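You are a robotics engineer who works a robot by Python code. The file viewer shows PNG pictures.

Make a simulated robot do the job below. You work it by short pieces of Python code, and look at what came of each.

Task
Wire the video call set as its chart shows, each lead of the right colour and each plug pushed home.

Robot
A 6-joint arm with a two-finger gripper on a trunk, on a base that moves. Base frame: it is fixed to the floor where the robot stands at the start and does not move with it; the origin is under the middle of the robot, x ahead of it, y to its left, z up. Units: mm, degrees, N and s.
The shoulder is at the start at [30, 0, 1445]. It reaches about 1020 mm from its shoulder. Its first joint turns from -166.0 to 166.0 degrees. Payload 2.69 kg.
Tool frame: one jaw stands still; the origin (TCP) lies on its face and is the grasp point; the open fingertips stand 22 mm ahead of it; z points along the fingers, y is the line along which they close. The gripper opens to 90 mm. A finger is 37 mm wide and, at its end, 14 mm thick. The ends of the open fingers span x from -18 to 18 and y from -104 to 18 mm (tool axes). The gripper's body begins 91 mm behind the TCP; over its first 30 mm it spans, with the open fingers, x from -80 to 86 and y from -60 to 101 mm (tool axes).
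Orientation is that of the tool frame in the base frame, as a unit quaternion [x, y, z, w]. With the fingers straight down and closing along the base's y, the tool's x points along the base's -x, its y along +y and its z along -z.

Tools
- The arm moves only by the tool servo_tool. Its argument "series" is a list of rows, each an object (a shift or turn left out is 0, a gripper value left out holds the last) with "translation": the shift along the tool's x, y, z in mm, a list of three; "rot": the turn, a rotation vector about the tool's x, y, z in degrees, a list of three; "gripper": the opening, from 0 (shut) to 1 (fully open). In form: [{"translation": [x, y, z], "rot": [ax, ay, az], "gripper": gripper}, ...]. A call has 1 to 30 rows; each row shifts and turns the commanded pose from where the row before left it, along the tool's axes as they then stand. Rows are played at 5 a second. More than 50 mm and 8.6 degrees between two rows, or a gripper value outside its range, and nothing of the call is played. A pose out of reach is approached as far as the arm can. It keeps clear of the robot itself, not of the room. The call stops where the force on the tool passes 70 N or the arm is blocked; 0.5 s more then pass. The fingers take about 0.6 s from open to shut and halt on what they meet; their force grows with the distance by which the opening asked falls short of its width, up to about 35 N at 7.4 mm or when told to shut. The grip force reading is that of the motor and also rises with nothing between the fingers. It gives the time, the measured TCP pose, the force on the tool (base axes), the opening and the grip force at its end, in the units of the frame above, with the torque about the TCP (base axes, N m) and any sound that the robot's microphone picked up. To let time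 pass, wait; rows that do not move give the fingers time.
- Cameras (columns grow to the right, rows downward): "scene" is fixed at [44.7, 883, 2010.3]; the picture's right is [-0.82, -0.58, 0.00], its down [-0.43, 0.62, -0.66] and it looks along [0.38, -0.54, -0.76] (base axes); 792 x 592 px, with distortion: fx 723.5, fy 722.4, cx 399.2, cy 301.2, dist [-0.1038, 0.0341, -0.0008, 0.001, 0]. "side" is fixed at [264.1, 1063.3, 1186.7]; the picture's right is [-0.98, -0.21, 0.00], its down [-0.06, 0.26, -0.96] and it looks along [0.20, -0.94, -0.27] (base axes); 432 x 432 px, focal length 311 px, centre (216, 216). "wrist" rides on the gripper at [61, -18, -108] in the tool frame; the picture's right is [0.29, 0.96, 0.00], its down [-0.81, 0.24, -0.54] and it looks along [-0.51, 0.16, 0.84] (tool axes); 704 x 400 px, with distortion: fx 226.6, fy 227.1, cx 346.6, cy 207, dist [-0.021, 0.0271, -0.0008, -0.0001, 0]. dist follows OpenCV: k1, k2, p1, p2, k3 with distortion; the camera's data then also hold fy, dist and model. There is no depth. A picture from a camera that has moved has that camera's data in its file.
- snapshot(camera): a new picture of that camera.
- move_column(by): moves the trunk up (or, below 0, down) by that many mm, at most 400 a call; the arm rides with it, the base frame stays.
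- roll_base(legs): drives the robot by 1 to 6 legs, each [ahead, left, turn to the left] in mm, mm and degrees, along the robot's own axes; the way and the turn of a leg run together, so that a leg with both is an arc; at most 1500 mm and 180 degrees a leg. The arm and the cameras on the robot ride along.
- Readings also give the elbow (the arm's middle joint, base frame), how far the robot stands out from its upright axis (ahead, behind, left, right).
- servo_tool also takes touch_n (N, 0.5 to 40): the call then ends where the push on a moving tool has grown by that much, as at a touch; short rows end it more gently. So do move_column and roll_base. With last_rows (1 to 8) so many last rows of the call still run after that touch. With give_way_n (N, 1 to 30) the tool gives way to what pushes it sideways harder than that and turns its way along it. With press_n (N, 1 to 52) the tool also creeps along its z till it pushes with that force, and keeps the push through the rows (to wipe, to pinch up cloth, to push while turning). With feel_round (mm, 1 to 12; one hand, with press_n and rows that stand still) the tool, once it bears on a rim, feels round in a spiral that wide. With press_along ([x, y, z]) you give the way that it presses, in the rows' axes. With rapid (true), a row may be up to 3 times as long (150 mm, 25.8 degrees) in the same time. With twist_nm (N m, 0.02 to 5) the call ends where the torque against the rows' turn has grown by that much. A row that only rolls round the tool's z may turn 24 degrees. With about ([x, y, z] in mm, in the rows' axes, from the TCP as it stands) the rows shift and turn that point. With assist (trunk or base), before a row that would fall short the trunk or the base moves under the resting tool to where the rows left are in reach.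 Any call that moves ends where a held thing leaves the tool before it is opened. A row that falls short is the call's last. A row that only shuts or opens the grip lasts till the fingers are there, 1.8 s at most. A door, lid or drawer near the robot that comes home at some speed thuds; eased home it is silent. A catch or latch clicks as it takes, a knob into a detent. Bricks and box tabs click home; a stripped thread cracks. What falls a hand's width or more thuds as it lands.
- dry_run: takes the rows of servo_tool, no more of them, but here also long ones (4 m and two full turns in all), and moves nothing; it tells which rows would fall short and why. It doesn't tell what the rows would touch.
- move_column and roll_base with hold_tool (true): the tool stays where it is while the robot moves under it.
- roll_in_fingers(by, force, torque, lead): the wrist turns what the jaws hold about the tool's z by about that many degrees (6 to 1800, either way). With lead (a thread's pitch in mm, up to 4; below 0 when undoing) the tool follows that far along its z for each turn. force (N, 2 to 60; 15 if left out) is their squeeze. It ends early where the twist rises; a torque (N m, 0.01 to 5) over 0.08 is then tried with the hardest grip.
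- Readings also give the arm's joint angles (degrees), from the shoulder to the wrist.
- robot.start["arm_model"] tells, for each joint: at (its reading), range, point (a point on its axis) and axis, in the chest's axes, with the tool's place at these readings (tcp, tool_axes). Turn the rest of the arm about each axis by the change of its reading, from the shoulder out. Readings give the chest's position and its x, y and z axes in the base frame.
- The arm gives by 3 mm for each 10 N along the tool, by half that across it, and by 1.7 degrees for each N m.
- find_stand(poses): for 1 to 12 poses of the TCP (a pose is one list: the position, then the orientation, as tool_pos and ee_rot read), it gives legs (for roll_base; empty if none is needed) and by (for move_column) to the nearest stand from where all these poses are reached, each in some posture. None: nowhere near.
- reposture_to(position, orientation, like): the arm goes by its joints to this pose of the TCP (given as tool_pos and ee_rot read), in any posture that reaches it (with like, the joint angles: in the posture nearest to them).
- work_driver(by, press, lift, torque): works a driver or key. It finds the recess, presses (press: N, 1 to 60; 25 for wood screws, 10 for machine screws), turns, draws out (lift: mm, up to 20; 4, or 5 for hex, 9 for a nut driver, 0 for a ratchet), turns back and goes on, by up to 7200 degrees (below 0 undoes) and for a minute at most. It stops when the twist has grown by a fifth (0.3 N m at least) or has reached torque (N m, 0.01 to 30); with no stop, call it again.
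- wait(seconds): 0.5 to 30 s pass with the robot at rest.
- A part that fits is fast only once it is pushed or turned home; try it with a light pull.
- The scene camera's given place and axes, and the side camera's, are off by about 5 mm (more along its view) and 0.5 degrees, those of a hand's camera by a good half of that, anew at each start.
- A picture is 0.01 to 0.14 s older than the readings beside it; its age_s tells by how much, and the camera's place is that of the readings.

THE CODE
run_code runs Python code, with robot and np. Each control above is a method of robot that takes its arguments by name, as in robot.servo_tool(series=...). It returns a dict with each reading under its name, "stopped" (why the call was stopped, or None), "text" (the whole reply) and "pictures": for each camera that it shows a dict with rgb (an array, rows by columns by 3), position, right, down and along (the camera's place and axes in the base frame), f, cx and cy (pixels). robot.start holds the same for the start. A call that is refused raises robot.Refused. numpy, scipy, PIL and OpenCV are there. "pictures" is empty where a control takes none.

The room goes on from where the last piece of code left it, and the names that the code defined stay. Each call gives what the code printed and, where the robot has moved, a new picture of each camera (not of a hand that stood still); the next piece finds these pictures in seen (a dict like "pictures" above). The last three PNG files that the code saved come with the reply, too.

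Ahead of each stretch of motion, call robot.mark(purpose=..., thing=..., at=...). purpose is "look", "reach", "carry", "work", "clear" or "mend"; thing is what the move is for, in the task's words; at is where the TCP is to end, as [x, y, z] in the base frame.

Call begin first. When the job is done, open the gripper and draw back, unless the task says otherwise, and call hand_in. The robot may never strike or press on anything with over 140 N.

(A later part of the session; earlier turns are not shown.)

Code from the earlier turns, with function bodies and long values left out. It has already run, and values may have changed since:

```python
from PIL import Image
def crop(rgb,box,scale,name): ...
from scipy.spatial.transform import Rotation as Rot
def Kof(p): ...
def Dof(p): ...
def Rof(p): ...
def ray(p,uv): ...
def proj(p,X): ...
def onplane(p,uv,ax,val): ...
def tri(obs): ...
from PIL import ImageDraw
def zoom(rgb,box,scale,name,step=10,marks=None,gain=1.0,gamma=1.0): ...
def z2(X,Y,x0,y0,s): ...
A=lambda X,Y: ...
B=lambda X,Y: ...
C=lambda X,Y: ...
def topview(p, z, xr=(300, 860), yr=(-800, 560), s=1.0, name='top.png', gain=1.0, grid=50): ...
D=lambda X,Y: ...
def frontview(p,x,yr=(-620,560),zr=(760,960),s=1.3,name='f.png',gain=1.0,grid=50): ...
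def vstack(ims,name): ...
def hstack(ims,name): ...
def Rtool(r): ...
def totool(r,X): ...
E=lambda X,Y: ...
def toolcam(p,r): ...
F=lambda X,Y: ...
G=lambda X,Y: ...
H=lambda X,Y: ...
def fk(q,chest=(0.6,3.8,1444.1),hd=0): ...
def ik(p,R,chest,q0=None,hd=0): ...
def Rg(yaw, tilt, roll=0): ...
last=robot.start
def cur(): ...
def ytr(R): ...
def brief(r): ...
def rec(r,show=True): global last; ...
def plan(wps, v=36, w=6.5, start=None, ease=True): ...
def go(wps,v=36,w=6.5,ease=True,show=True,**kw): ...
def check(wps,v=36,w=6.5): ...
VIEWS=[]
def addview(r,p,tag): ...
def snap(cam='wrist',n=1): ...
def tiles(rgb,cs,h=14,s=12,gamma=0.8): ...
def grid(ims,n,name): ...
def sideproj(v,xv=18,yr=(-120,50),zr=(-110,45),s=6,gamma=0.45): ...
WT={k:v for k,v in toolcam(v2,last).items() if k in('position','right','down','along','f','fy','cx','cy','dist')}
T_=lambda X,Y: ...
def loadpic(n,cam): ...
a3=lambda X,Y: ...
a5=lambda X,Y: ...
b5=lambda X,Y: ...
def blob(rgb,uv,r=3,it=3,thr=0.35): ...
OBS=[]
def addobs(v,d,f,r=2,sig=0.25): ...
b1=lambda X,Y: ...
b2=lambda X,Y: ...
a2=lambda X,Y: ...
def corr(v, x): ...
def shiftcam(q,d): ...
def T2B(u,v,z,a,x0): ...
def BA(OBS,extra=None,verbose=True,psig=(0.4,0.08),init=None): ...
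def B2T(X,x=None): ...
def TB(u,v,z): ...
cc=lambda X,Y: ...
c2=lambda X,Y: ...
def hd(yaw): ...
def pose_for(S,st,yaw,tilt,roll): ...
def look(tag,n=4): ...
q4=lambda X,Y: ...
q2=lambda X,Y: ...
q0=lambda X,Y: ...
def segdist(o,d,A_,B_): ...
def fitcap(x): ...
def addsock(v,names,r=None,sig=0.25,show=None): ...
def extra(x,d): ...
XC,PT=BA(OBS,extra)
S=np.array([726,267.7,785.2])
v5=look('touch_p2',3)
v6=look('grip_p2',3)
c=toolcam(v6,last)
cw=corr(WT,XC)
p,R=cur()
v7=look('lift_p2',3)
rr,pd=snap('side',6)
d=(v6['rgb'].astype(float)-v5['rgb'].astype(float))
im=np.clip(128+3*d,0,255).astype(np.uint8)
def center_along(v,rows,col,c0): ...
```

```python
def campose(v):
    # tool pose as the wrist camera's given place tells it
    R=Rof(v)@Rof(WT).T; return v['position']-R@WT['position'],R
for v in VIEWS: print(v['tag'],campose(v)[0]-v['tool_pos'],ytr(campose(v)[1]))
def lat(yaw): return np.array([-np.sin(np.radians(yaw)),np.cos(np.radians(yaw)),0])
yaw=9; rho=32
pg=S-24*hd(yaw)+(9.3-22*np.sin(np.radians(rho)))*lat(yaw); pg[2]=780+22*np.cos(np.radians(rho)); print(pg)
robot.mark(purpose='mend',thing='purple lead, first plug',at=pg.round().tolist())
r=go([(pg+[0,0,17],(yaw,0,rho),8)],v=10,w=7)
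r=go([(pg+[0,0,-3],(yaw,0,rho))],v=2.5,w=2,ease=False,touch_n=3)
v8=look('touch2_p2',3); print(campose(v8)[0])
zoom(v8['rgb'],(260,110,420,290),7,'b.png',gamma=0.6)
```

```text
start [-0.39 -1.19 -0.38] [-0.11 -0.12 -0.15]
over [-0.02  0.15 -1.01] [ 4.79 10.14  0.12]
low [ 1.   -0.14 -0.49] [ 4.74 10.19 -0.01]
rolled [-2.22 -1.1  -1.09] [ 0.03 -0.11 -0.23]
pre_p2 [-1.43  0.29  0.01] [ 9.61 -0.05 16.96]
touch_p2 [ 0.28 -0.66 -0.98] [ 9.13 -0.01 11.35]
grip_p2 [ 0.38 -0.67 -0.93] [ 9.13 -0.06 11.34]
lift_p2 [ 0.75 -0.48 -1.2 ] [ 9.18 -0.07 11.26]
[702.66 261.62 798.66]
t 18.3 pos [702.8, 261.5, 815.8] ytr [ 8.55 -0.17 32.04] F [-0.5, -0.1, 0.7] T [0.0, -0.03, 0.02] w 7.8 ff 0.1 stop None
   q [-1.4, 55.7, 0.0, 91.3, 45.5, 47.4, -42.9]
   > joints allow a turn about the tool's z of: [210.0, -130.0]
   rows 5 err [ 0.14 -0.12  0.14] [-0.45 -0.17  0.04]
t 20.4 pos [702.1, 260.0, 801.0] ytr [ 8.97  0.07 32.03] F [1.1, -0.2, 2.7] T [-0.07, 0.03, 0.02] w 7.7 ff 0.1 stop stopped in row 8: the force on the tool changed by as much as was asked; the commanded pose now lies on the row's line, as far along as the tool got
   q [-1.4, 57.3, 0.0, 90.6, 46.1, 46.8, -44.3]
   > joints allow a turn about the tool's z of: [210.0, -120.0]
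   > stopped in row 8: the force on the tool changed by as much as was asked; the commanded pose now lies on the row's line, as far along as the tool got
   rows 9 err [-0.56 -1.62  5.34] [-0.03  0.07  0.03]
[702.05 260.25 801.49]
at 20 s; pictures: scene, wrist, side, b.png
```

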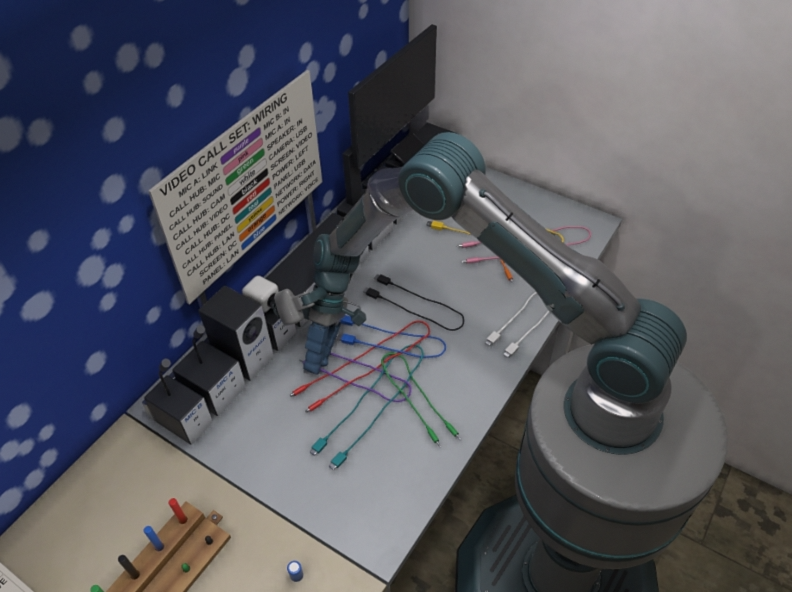

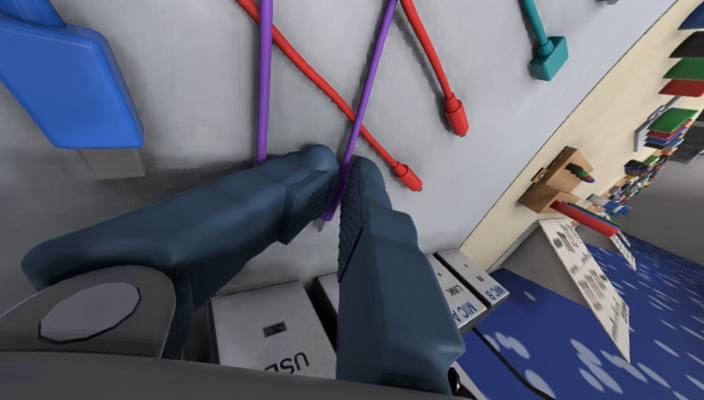

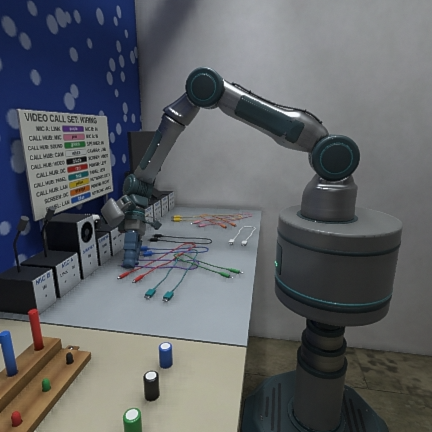

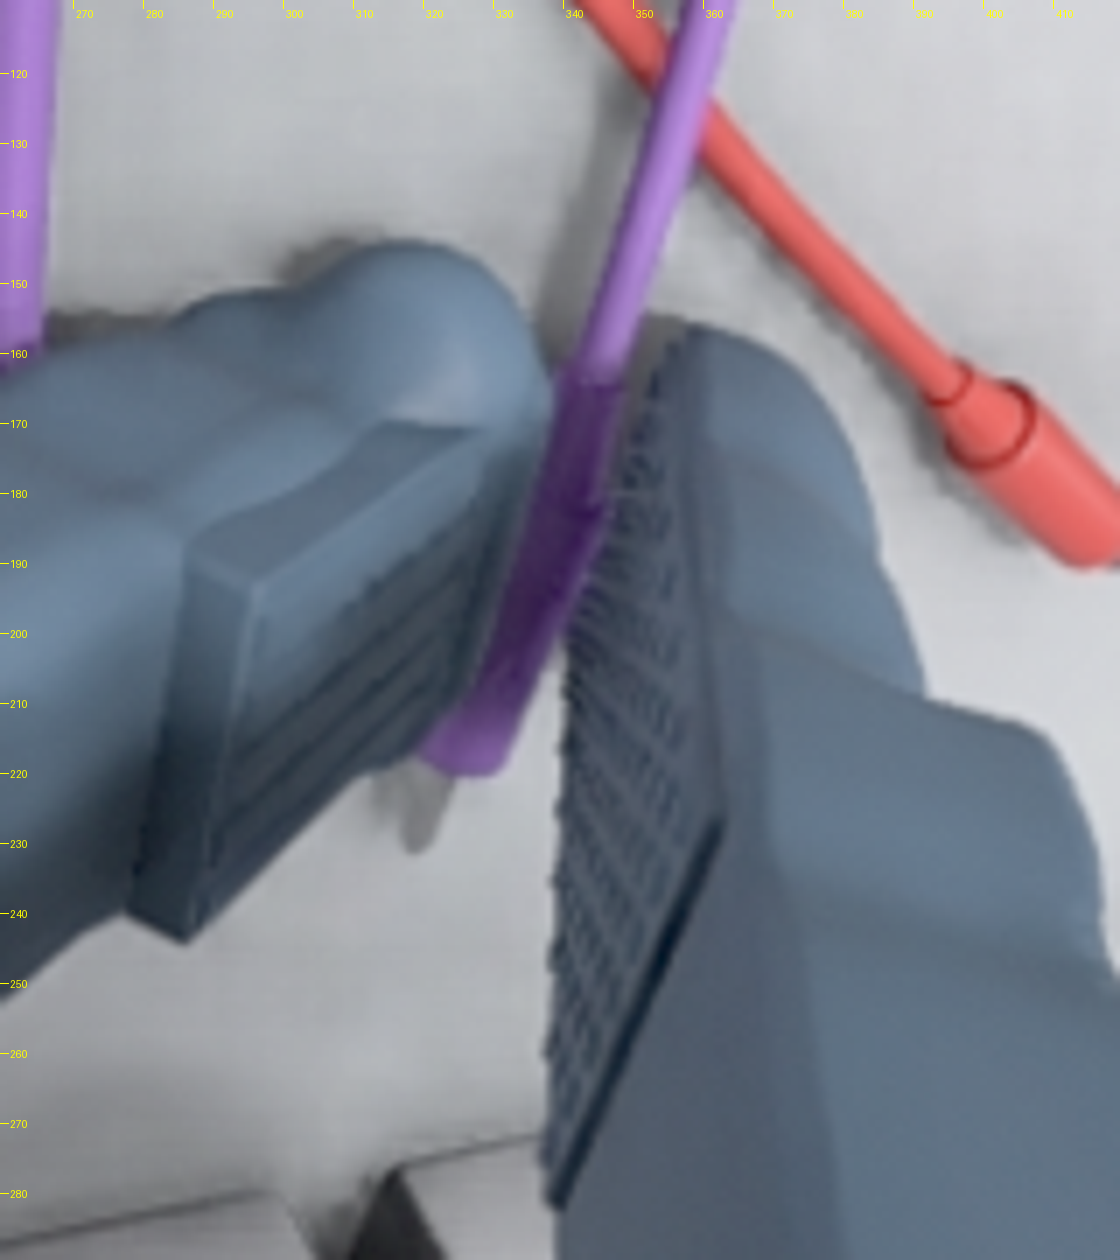

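```python
def wrow(d,R=None,**kw):
    R=cur()[1] if R is None else R
    return dict(translation=(R.T@np.array(d,float)).tolist(),**kw)
r=rec(robot.servo_tool(series=[wrow([0,0,-2.2]),{'gripper':0},{}]))
v9=look('grip2_p2',3); print(campose(v9)[0])
zoom(v9['rgb'],(260,110,420,290),7,'b.png',gamma=0.6)
```

```text
t 21.3 pos [702.3, 258.7, 799.6] ytr [ 8.93 -0.07 31.93] F [-0.5, 1.0, 1.3] T [0.0, -0.01, 0.03] w 0.3 ff 29.2 stop None
   q [-1.3, 57.5, 0.0, 90.5, 46.1, 46.8, -44.4]
   > mean force: [-0.89, -0.22, 2.52]
   > joints allow a turn about the tool's z of: [210.0, -120.0]
[702.54 258.68 798.41]
at 22 s; pictures: scene, wrist, side, b.png
```

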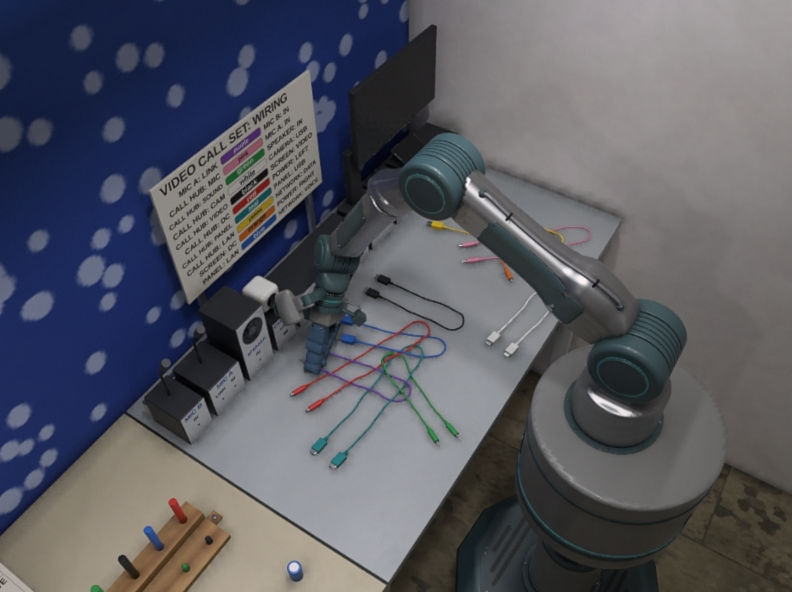

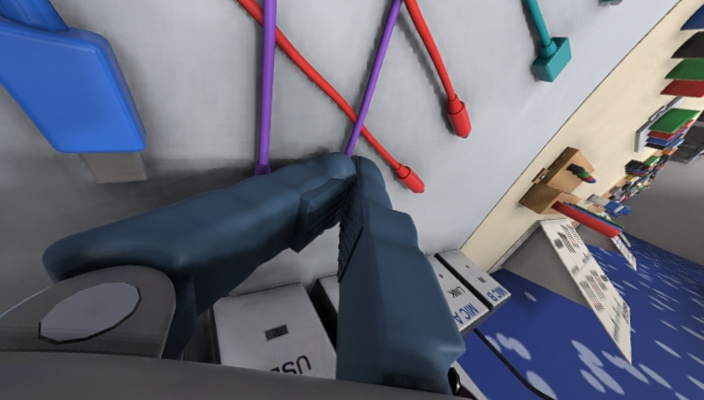

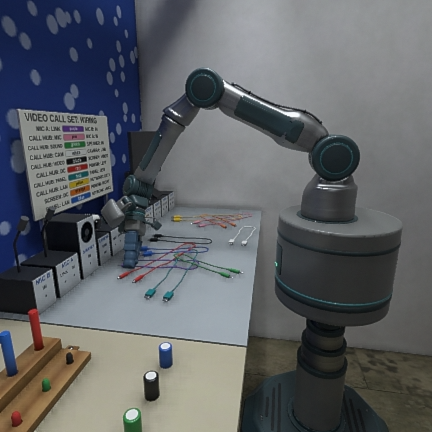

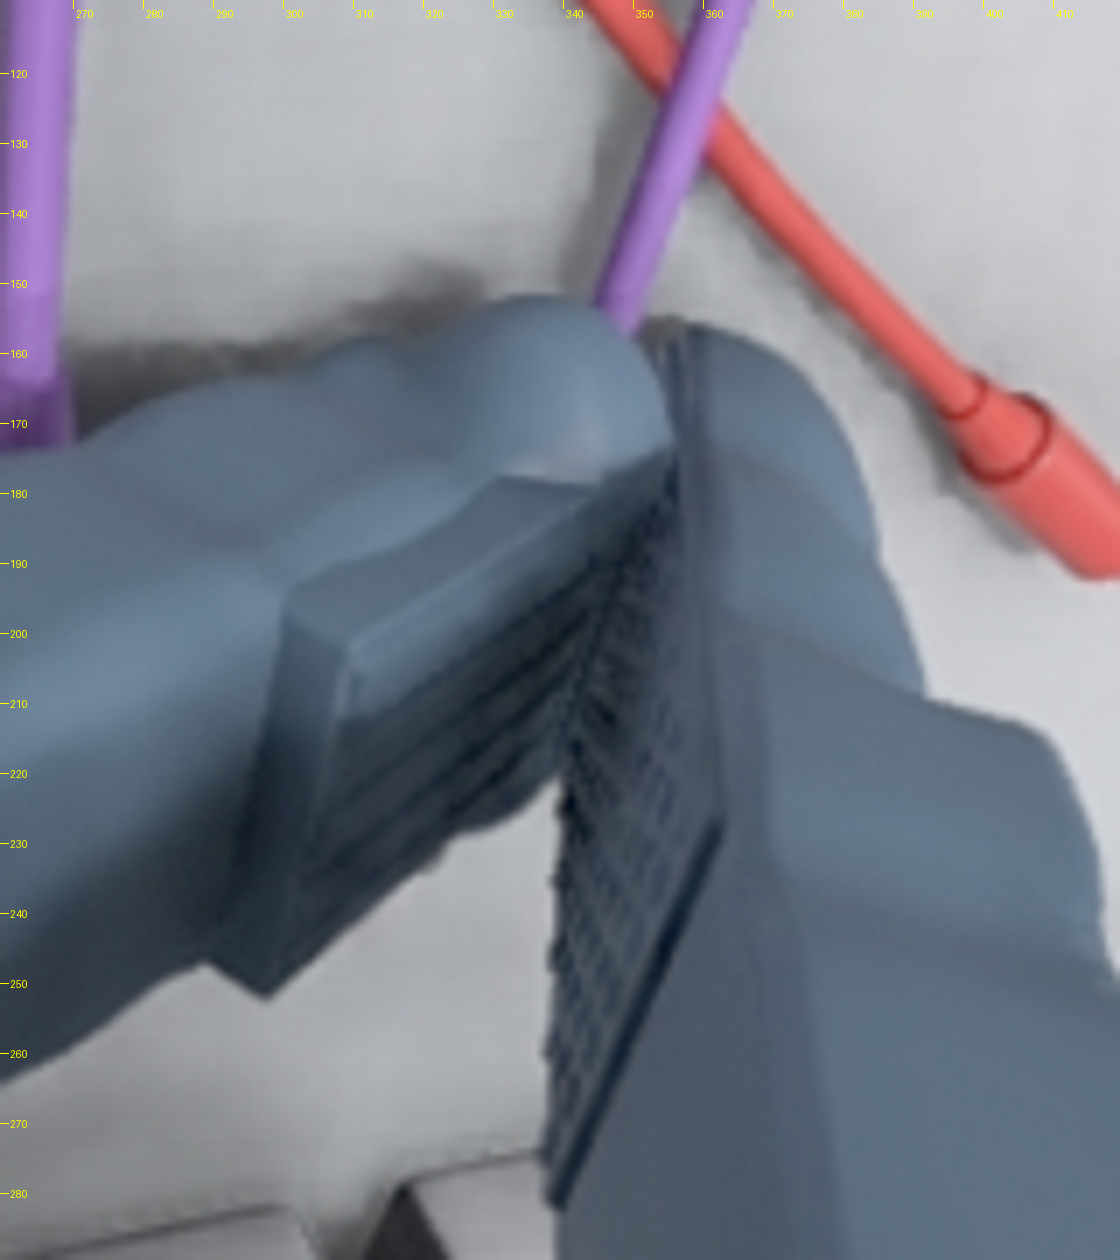

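```python
print(onplane(cw,q4(430,868),2,13),onplane(cw,q4(619,310),2,13),onplane(cw,q4(415,850),2,15.5))
robot.mark(purpose='carry',thing='purple lead, first plug',at=[702,259,812])
p,R=cur()
r=go([(p+[0,0,13],None)],v=6,ease=False)
v10=look('lift2_p2',3)
zoom(v10['rgb'],(260,110,420,290),7,'b.png',gamma=0.6)
rr,pd=snap('side',6); zoom(pd['rgb'],(100,230,160,285),15,'c.png',gamma=0.6)
```

```text
[-39.11  -7.06  13.  ] [19.38 -5.89 13.  ] [-39.38  -8.75  15.5 ]
t 22.5 pos [702.4, 260.0, 804.4] ytr [ 9.06 -0.03 31.92] F [0.4, -0.1, -0.2] T [0.03, 0.02, 0.01] w 0.3 ff 26.6 stop stopped in row 3: the held thing left the tool; the commanded pose is now the measured one
   q [-1.4, 56.9, 0.0, 90.7, 45.9, 47.0, -44.0]
   > joints allow a turn about the tool's z of: [210.0, -130.0]
   > stopped in row 3: the held thing left the tool; the commanded pose is now the measured one
   rows 3 err [ 0.1  1.3 -8.2] [ 0.13  0.04 -0.  ]
at 22 s; pictures: scene, wrist, side, b.png, c.png
```

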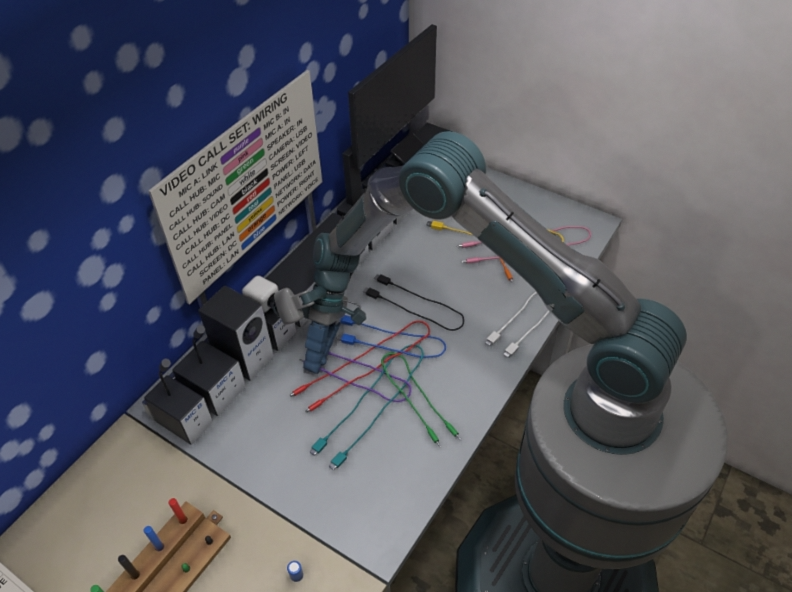

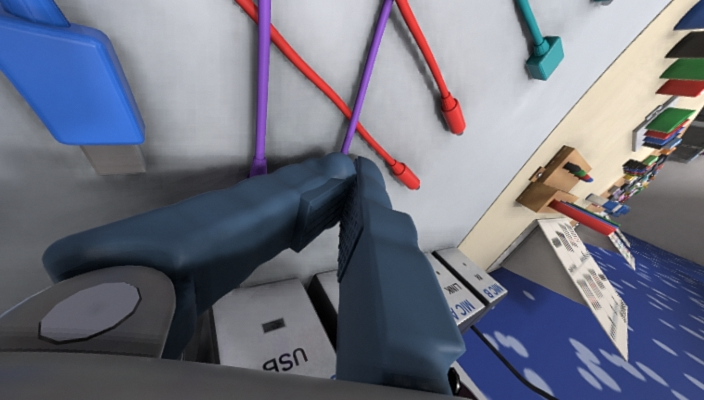

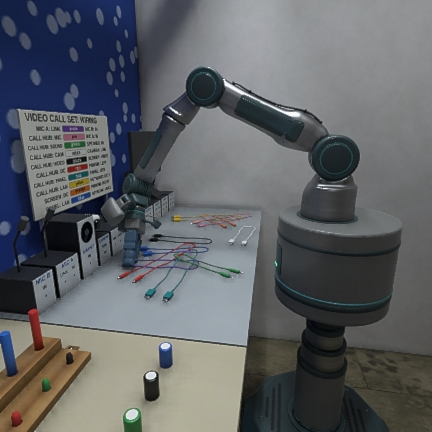

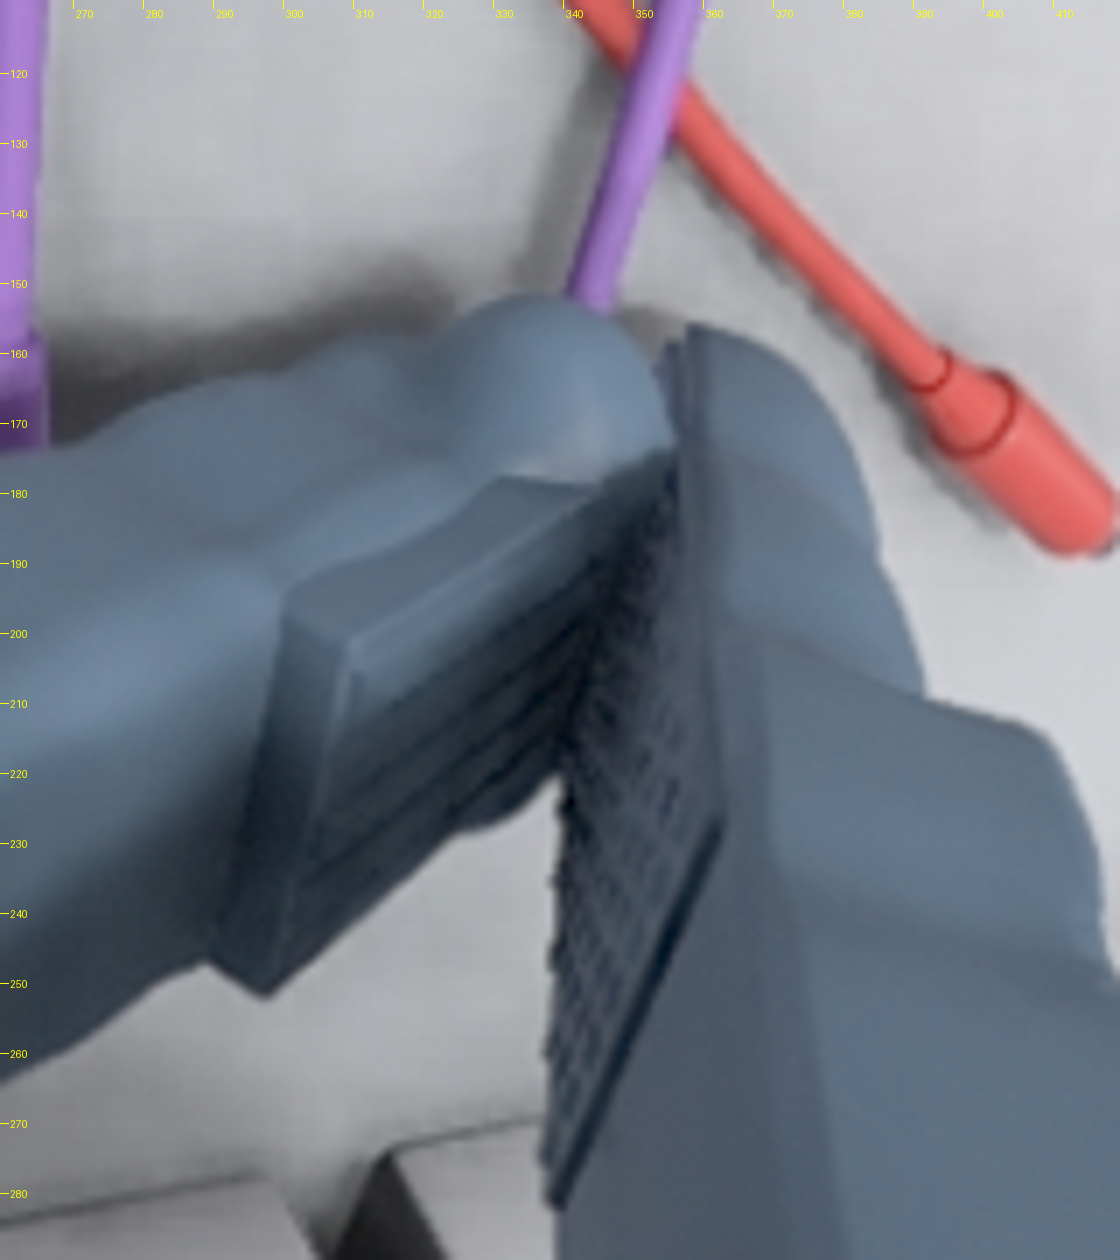

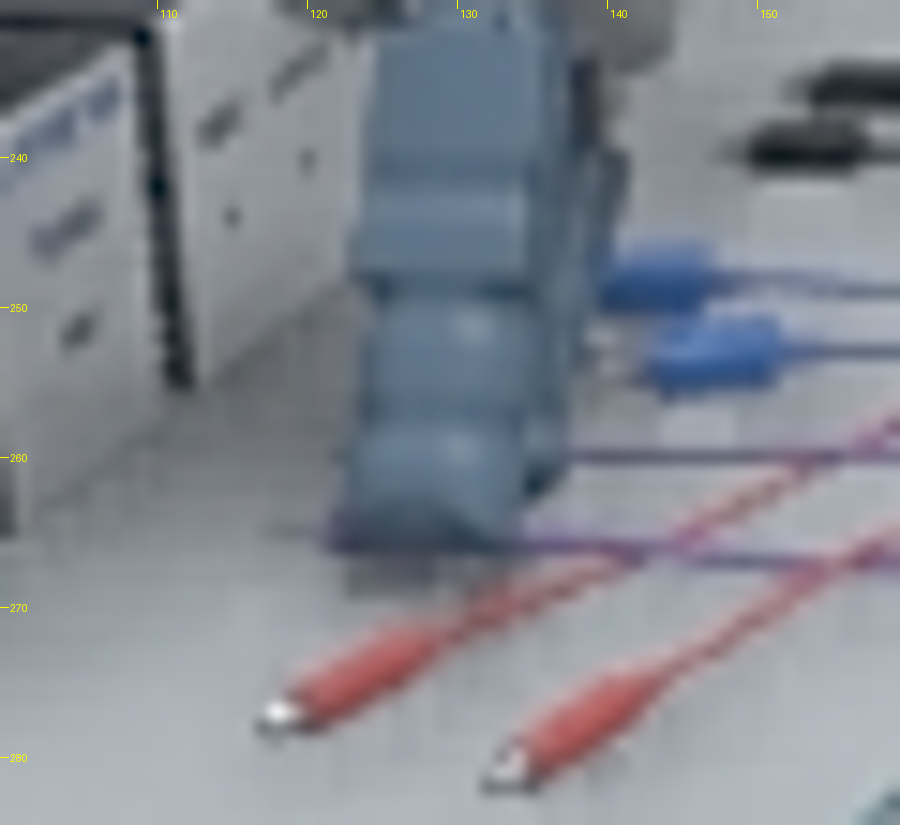

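```python
HAND={'F+':(18.5,0,22),'F-':(-18.5,0,22),'cam1':(86,-18,-119),'cam1b':(83,-30,-119),'cam2':(72,-30,-101),'cam2b':(72,-6,-101),'body':(24,-60,-91),'body2':(24,-60,-125),'wrist':(45,-50,-238),'grey':(-3,90,-118)}
def low_pose(S,yaw,th,rho,back=14.7,gap=1.5,r=5.1,zt=780):
    R=Rg(yaw,th,rho); d=(r+r*np.sin(np.radians(rho)))/np.cos(np.radians(rho))+gap
    Fp=np.array(S,float)-back*hd(yaw)+d*lat(yaw); Fp[2]=zt
    return Fp-R@np.array(HAND['F+']),R
pg,R=low_pose(S,9,57.5,12); print(pg)
for k,h in HAND.items(): print(k,pg+R@np.array(h))
ch=last['chest position']
qa,e=ik(np.array([680,262,870.]),Rg(9,8,5),ch,last['joint angles']); print(qa,e)
qb,e=ik(pg+[-10,0,60],R,ch,[-17,40,0,120,0,-70,0]); print(qb,e)
qc,e=ik(pg,R,ch,qb); print(qc,e)
for t in np.linspace(0,1,7):
    p_,R_,_=fk(qa+(qb-qa)*t,ch); print(p_,ytr(R_))
for n,(p_,y_,t_) in {'micB':([760,518,840],2.6,57),'lift':([570,215,1330],9,57),'green':([400,225,808],160,57),'red':([690,320,808],75,57),'pink':([620,-230,808],45,57),'orange':([470,-240,808],135,57),'pR':([795,-250,840],2.6,57)}.items():
    az=np.degrees(np.arctan2(p_[1]-121,p_[0]-127))
    print(n,*ik(np.array(p_,float),Rg(y_,t_,12),ch,[-az,45,0,110,np.clip(az-y_,-150,150),-60,0]))
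```

```text
[702.64 266.12 806.82]
F+ [710.26 273.1  780.  ]
F- [730.91 269.8  810.52]
cam1 [560.35 227.57 794.68]
cam1b [563.86 215.71 794.66]
cam2 [584.68 219.09 794.27]
cam2b [581.01 242.28 799.26]
body [624.22 188.25 822.38]
body2 [596.49 180.01 840.25]
wrist [491.08 164.17 884.39]
grey [594.31 324.22 890.03]
[-12.96  41.41   0.   104.9   10.17  25.69  -4.55] 2.121694857788682e-13
[-13.97  47.08   0.   129.74  -2.67 -55.12  14.32] 4.4488888036762406e-13
[-13.62  56.55   0.   124.34  -2.9  -59.19  14.09] 3.284819182936475e-13
[680. 262. 870.] [9. 8. 5.]
[692.84 255.24 851.54] [ 7.42 16.23  3.44]
[702.23 251.44 840.74] [ 6.31 24.58  3.07]
[707.46 250.96 837.28] [ 5.81 32.93  3.85]
[707.89 253.68 840.76] [ 6.04 41.21  5.68]
[703.05 259.05 850.76] [ 7.08 49.38  8.45]
[692.64 266.12 866.82] [ 9.  57.5 12. ]
micB [-40.03  59.78   0.    94.31  44.43 -36.85  -6.97] 3.501288430521986e-13
lift [ -9.36 -22.47   0.   126.05  18.6   19.78  -7.27] 2.38816917016825e-12
green [  -8.03   58.42    0.    110.71 -161.52  -68.07   18.27] 1.9427393623986873e-13
red [ -0.48  61.64   0.    98.74 -94.83 -57.29  37.51] 6.950933510721163e-13
pink [  53.66   68.52    0.     78.67 -121.05  -71.41   47.48] 3.963800857509619e-13
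orange [  49.56   79.65    0.     54.29 -164.   -106.69   12.15] 96.3054863499268
pR [ 40.46  63.93   0.    83.02 -76.42 -42.39  53.01] 3.471193848464331e-13
at 22 s; pictures: none, as the robot has not moved
```

```python
robot.mark(purpose='mend',thing='purple lead, first plug',at=(pg+[-10,0,55]).round().tolist())
r=go([([700,260,822],(9,1,27),None),([678,262,878],(9,8,6),15)],v=30,w=8)
v11=look('up_p2',3)
topview(corr(v11,XC),785.1,xr=(660,760),yr=(200,350),s=7,name='a.png',grid=10)
```

```text
t 23.9 pos [677.6, 263.0, 876.8] ytr [8.82 7.95 6.07] F [-0.5, 0.1, -0.5] T [0.0, -0.05, 0.0] w 14.5 ff 0.0 stop None
   q [-12.1, 40.0, 0.0, 105.9, 12.7, 26.0, -7.3]
   > joints allow a turn about the tool's z of: [180.0, -160.0]
   rows 6 err [-0.4  1.  -1.2] [-0.18 -0.05  0.07]
at 24 s; pictures: scene, wrist, side, a.png
```

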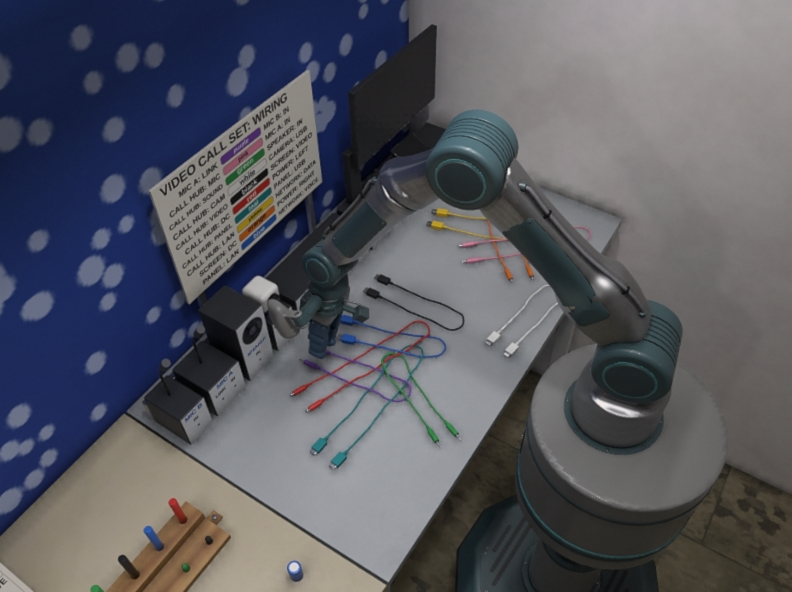

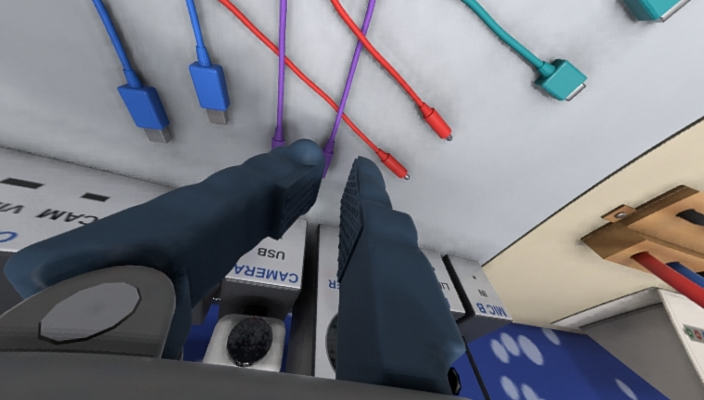

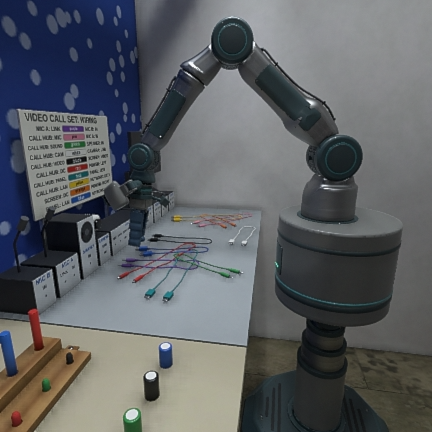

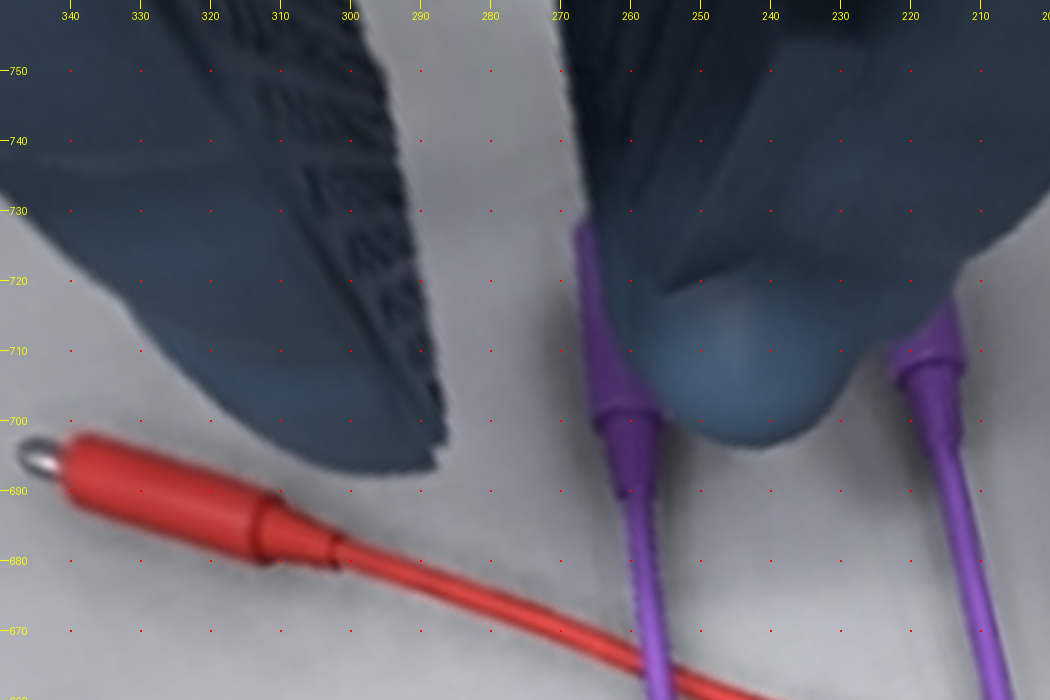

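```python
S=np.array([726.5,263.3,785.1]); yaw=6.3; th=57.5; rho=12
pg,R=low_pose(S,yaw,th,rho); ch=last['chest position']
qb,e=ik(pg+[-8,0,55],R,ch,[-17,40,0,120,0,-70,0]); print(pg,qb,e)
robot.mark(purpose='mend',thing='purple lead, first plug',at=(pg+[0,0,12]).round().tolist())
r=rec(robot.reposture_to(position=(pg+[-8,0,55]).tolist(),orientation=Rot.from_matrix(R).as_quat().tolist(),like=qb.tolist()))
if not r['stopped'] and r['joint angles'][5]<0:
    r=go([(pg+[0,0,14],(yaw,th,rho))],v=20)
v12=look('pre3_p2',3); print(campose(v12)[0])
zoom(v12['rgb'],(260,110,420,290),7,'b.png',gamma=0.6)
rr,pd=snap('side',6); zoom(pd['rgb'],(100,190,230,290),9,'c.png',gamma=0.6)
```

```text
[703.1  262.83 806.82] [-14.72  48.04   0.   129.26   0.9  -55.58  14.09] 3.689579116936595e-13
t 26.4 pos [694.6, 262.4, 861.8] ytr [ 6.43 57.42 11.95] F [0.0, 0.1, 0.0] T [0.0, -0.01, 0.0] w 14.5 ff 0.0 stop None
   q [-13.9, 47.6, 0.0, 129.7, -0.2, -55.7, 14.2]
t 27.9 pos [704.5, 263.0, 821.4] ytr [ 5.91 57.36 11.97] F [-0.6, -0.3, 0.9] T [-0.01, -0.02, 0.01] w 14.5 ff 0.0 stop None
   q [-13.9, 54.0, 0.0, 125.8, 0.4, -58.1, 14.2]
   > joints allow a turn about the tool's z of: [150.0, -180.0]
   rows 5 err [1.4  0.17 0.58] [-0.39 -0.14 -0.03]
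[703.14 263.04 821.68]
at 28 s; pictures: scene, wrist, side, b.png, c.png
```

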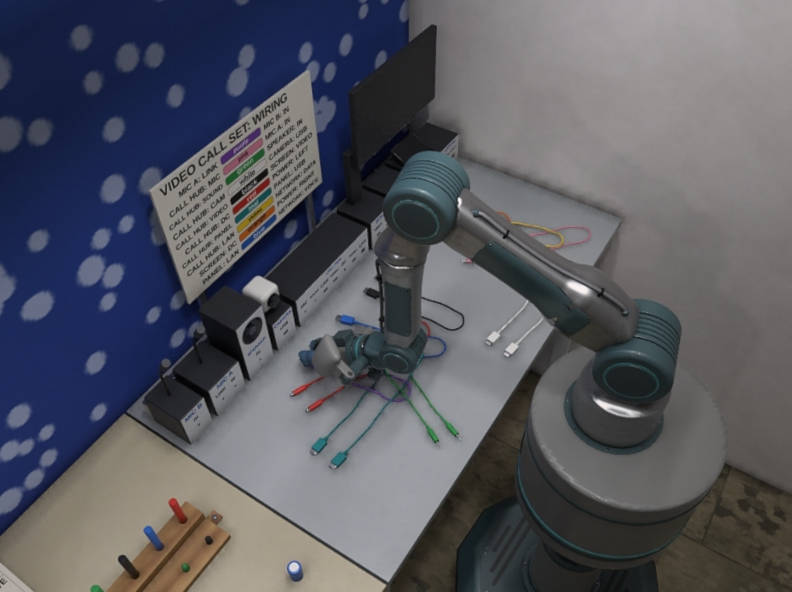

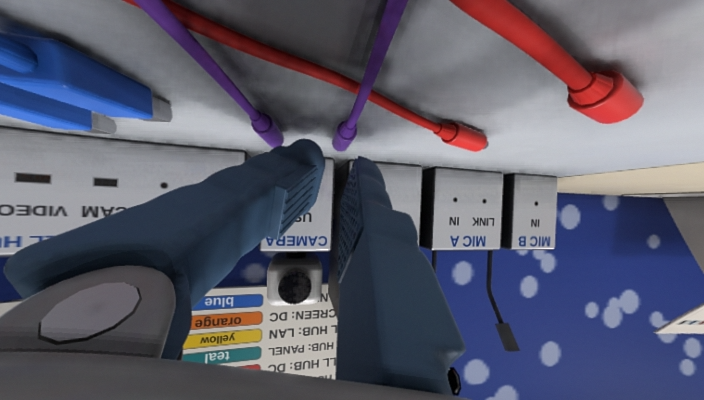

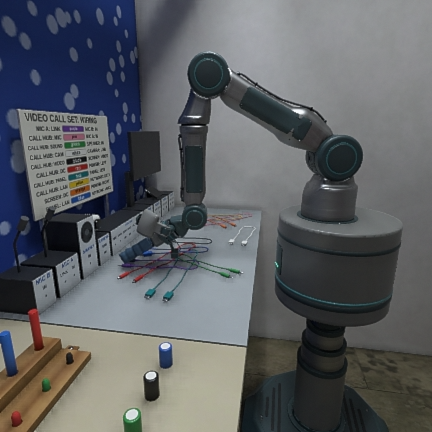

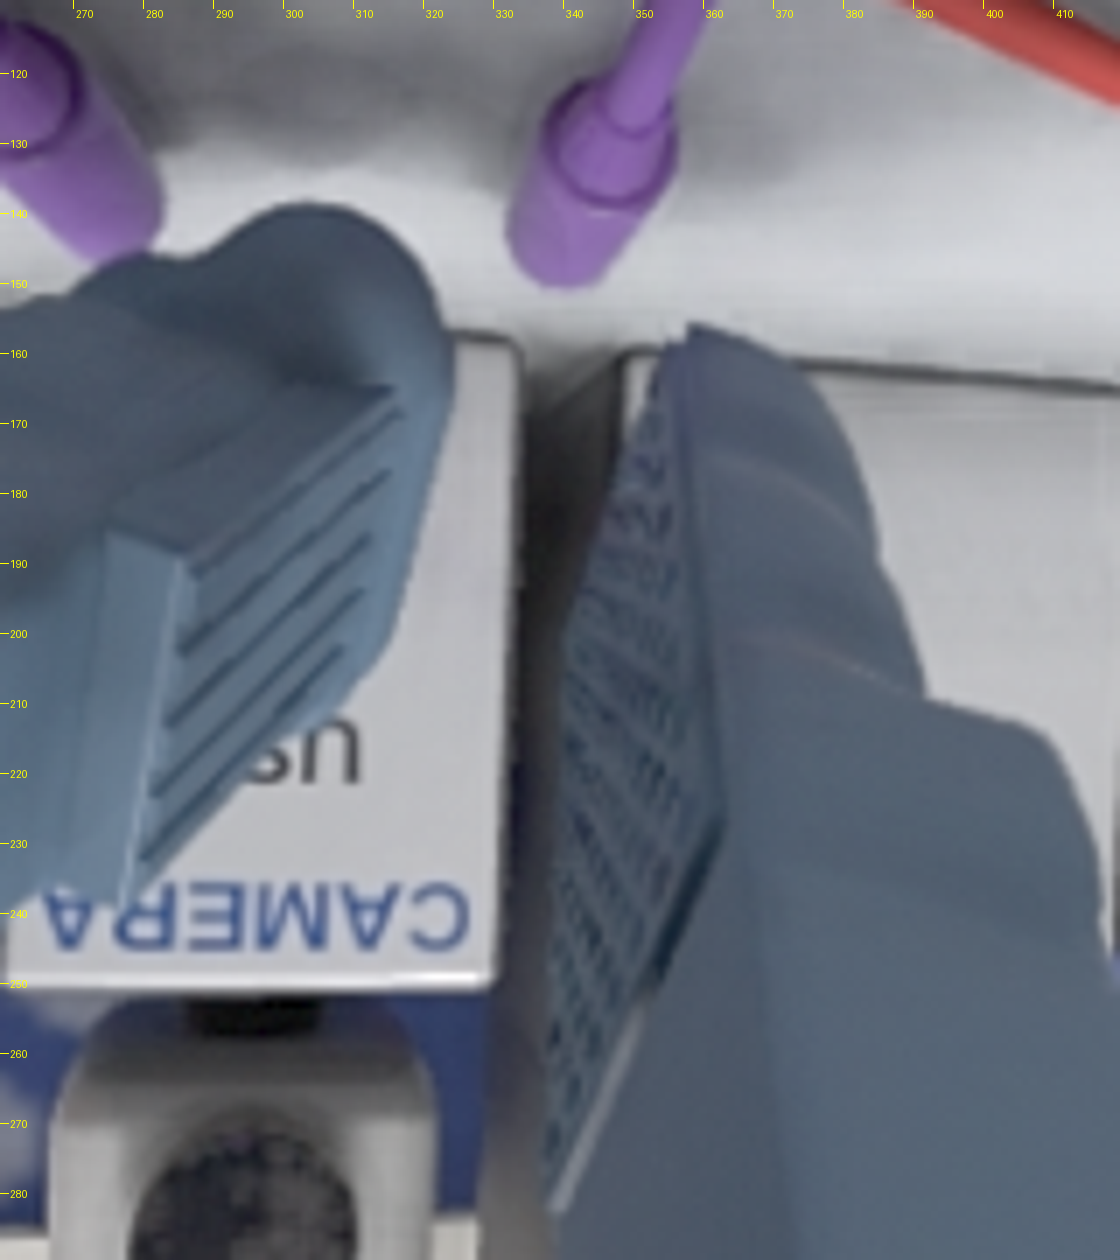

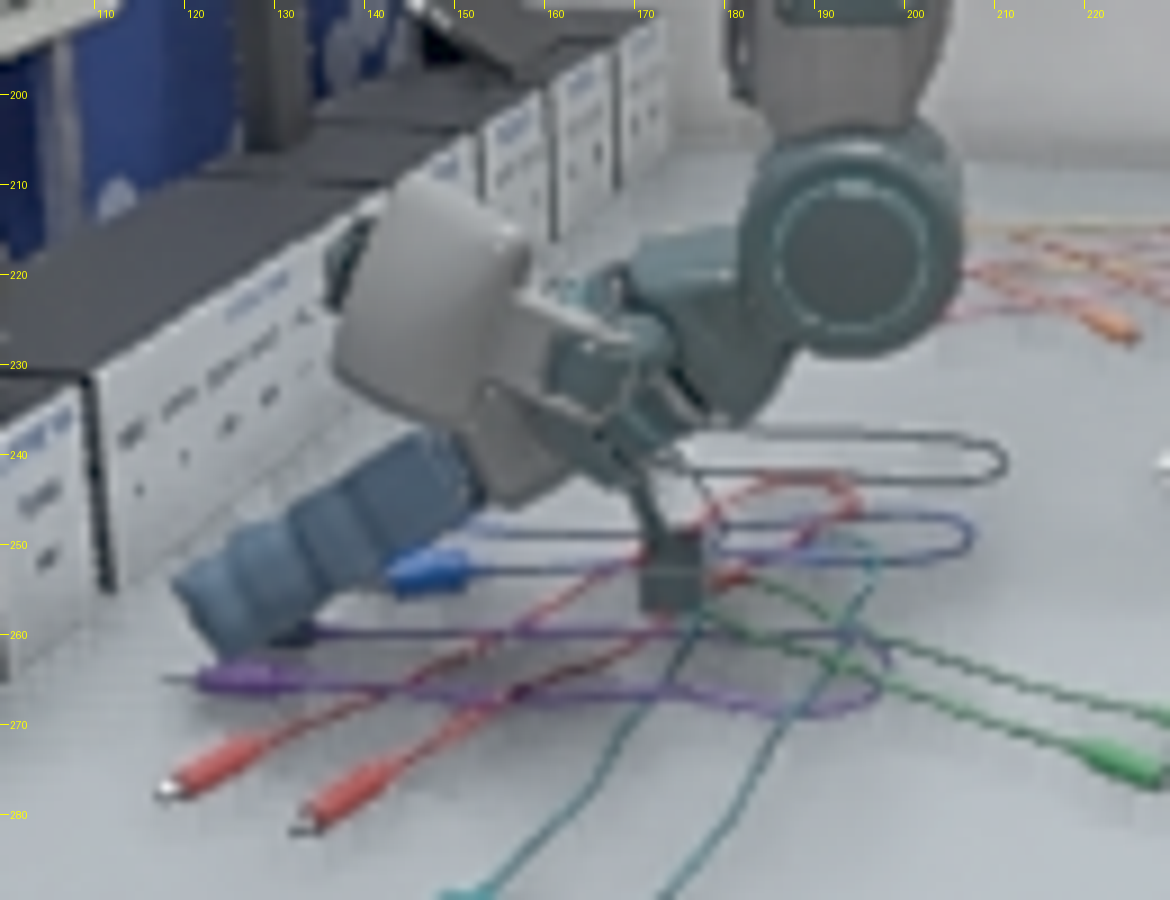

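```python
addsock(v12,['hVID','hCAM','hSND','micA','link','micB']); addsock(v11,['hVID','hCAM','micB']); addsock(v5,['cam','link','micB']); addsock(v8,['cam'])
def cyl(p,d,r,L0,L1,n=24):
    d=np.array(d,float); a=np.cross(d,[0,0,1.]) if abs(d[2])<.9 else np.cross(d,[1,0,0.]); a/=np.linalg.norm(a); b=np.cross(d,a)
    t=np.linspace(0,2*np.pi,n+1)[:,None]; ring=r*(np.cos(t)*a+np.sin(t)*b)
    return [p+L0*d+ring,p+L1*d+ring]
def jackmodel(S,d,pin=13,pr=1.75,r=5.1):
    return cyl(S,d,r,-28,0)+cyl(S,d,pr,0,pin)+cyl(S,d,2.8,-38,-38)[:1]
def overlay(v,c,lines,box,scale,name=None,gamma=0.6,col=(255,255,0)):
    a=(255*(v['rgb']/255.)**gamma).astype(np.uint8)
    im=Image.fromarray(a).crop(box); im=im.resize((int(im.width*scale),int(im.height*scale)),Image.BICUBIC); d=ImageDraw.Draw(im)
    for L in lines:
        uv=(proj(c,np.array(L))-box[:2]+0.5)*scale; d.line([tuple(x) for x in uv],fill=col)
    if name: im.save(name)
    return im
XC,PT=BA(OBS,extra); cw=corr(WT,XC); print(cw['position'])
hstack([overlay(v12,corr(v12,XC),jackmodel(S,hd(yaw)),(320,105,380,170),10),overlay(v11,corr(v11,XC),jackmodel(S,hd(yaw)),(300,130,360,195),10)],'a.png')
```

```text
hVID [ 35.5  176.72] [-2.84  1.09]
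hCAM [107.02 180.89] [-1.98  1.05]
hSND [164.7  184.02] [-0.93  1.14]
micA [455.5  198.64] [-0.64  0.72]
link [484.61 200.08] [-0.65  0.64]
micB [536.37 202.57] [-0.44  0.58]
hVID [ 22.74 183.39] [-1.38 -0.5 ]
hCAM [ 95.61 197.28] [-0.76 -0.47]
micB [473.55 277.12] [ 0.35 -0.13]
cam [251.45 315.  ] [-1.07 -1.07]
link [468.99 324.76] [-0.89 -0.  ]
micB [514.83 327.26] [-0.36  0.22]
cam [274.05 329.05] [ 0.2  -0.08]
wrist [-0.75  1.54  0.33  0.1   0.01 -0.06] [0.42 0.36 0.6  0.08 0.07 0.07]
scene [ 4.89 -1.88 -0.98  0.05 -0.17  0.24]
side [ 2.01  0.59  4.43 -0.05  0.16 -0.21]
yaw,x0,z [  2.51 803.71 815.02] [0.1  0.7  0.47]
v [ 512.08  440.85  404.11  325.24  240.37  171.27  134.68   97.36   60.21   23.87  -13.33  -50.2  -115.67 -152.68 -220.5  -257.59 -326.   -362.68 -436.2
 -472.81] [-71.24 -36.73 -78.87 -84.87 -69.1  -36.59 -37.32 -37.15 -36.34 -37.21 -36.87 -65.47 -37.01 -67.82 -37.09 -68.41 -36.69 -73.52 -36.61] [0.71 0.63 0.62 0.61 0.55 0.74 0.67 0.73 0.82 0.83 0.91 0.98 1.08 1.14 1.27 1.35 1.76 1.85 2.1  2.17]
scene 36 rms 0.2 [('red2', array([-0.3,  0.9]))]
start 15 rms 0.18 []
over 21 rms 0.22 [('teal1', array([-0.9, -0.1])), ('teal2', array([-0.8, -0.1]))]
low 8 rms 0.34 [('red2', array([-1.2,  0.1]))]
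side 24 rms 0.2 []
pre_p2 2 rms 0.13 []
pre3_p2 6 rms 0.04 []
up_p2 3 rms 0.04 []
touch_p2 3 rms 0.11 []
touch2_p2 1 rms 0.01 []
start [ 0.06  0.06 -0.05  0.01  0.01  0.09]
over [ 0.04 -0.02  0.09 -0.06 -0.05 -0.02]
low [-0.08  0.06 -0.06  0.02  0.07 -0.06]
pre_p2 [-0.22 -0.43  0.01  0.07  0.02 -0.02]
pre3_p2 [ 0.1   0.12 -0.1  -0.    0.01  0.03]
up_p2 [ 0.12 -0.05 -0.06  0.01 -0.   -0.03]
touch_p2 [-0.    0.29  0.25 -0.05 -0.03  0.1 ]
touch2_p2 [ 0.01 -0.07 -0.05 -0.01  0.   -0.01]
[  59.57  -18.79 -107.75]
at 28 s; pictures: a.png
```

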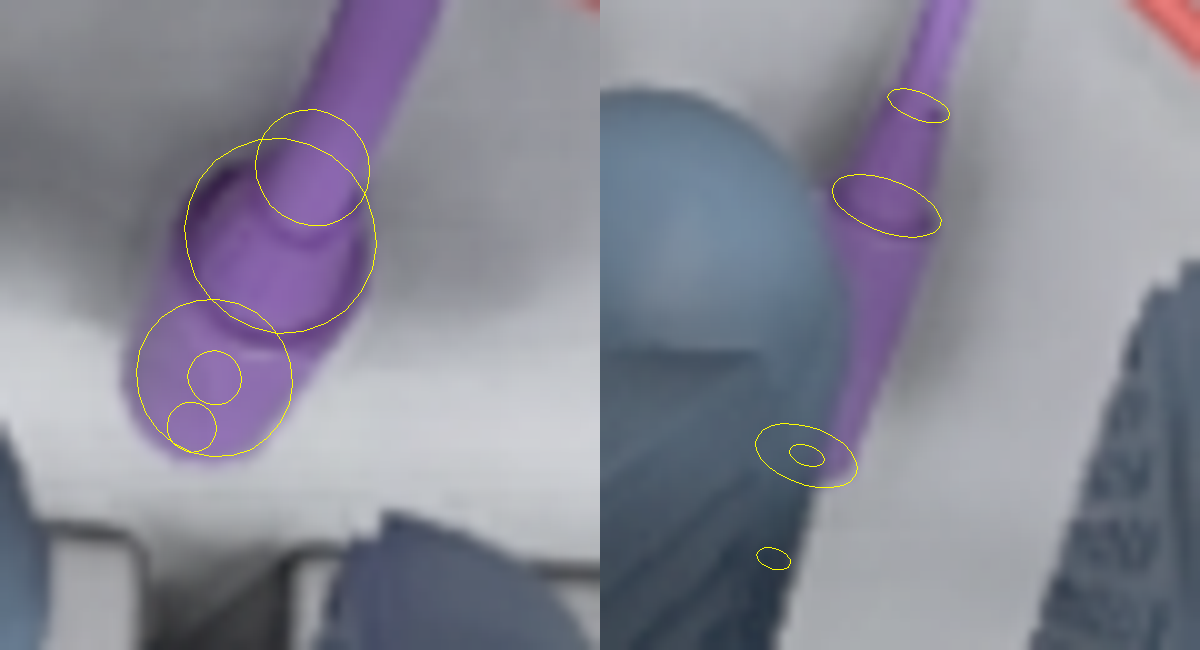

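```python
S=np.array([726.8,262.7,785.5]); pg,R=low_pose(S,yaw,th,rho,zt=780.3); print(pg)
def fixlast(v):
    # take the pose from the mean of the tool reading and the camera's given place
    p,R=campose(v); last['tool_pos']=(0.35*np.array(v['tool_pos'])+0.65*p).tolist(); last['ee_rot']=Rot.from_matrix([R,Rot.from_quat(v['ee_rot']).as_matrix()]).mean().as_quat().tolist()
fixlast(v12)
robot.mark(purpose='mend',thing='purple lead, first plug',at=pg.round().tolist())
r=go([(pg+[0,0,-3],(yaw,th,rho))],v=2.5,w=2,ease=False,touch_n=3)
v13=look('touch3_p2',3); print(campose(v13)[0])
zoom(v13['rgb'],(260,110,420,290),7,'b.png',gamma=0.6)
```

```text
[703.4  262.23 807.12]
t 30.1 pos [702.9, 263.9, 804.8] ytr [ 6.4  57.48 12.11] F [0.5, 0.1, 0.9] T [-0.05, -0.03, -0.03] w 14.5 ff 0.0 stop stopped in row 7: the force on the tool changed by as much as was asked; the commanded pose now lies on the row's line, as far along as the tool got
   q [-13.7, 56.5, 0.0, 124.7, -0.2, -59.7, 14.1]
   > joints allow a turn about the tool's z of: [150.0, -180.0]
   > stopped in row 7: the force on the tool changed by as much as was asked; the commanded pose now lies on the row's line, as far along as the tool got
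   rows 7 err [-0.5   1.67  0.68] [ 0.1  -0.02  0.11]
[702.04 262.97 804.28]
at 30 s; pictures: scene, wrist, side, b.png
```

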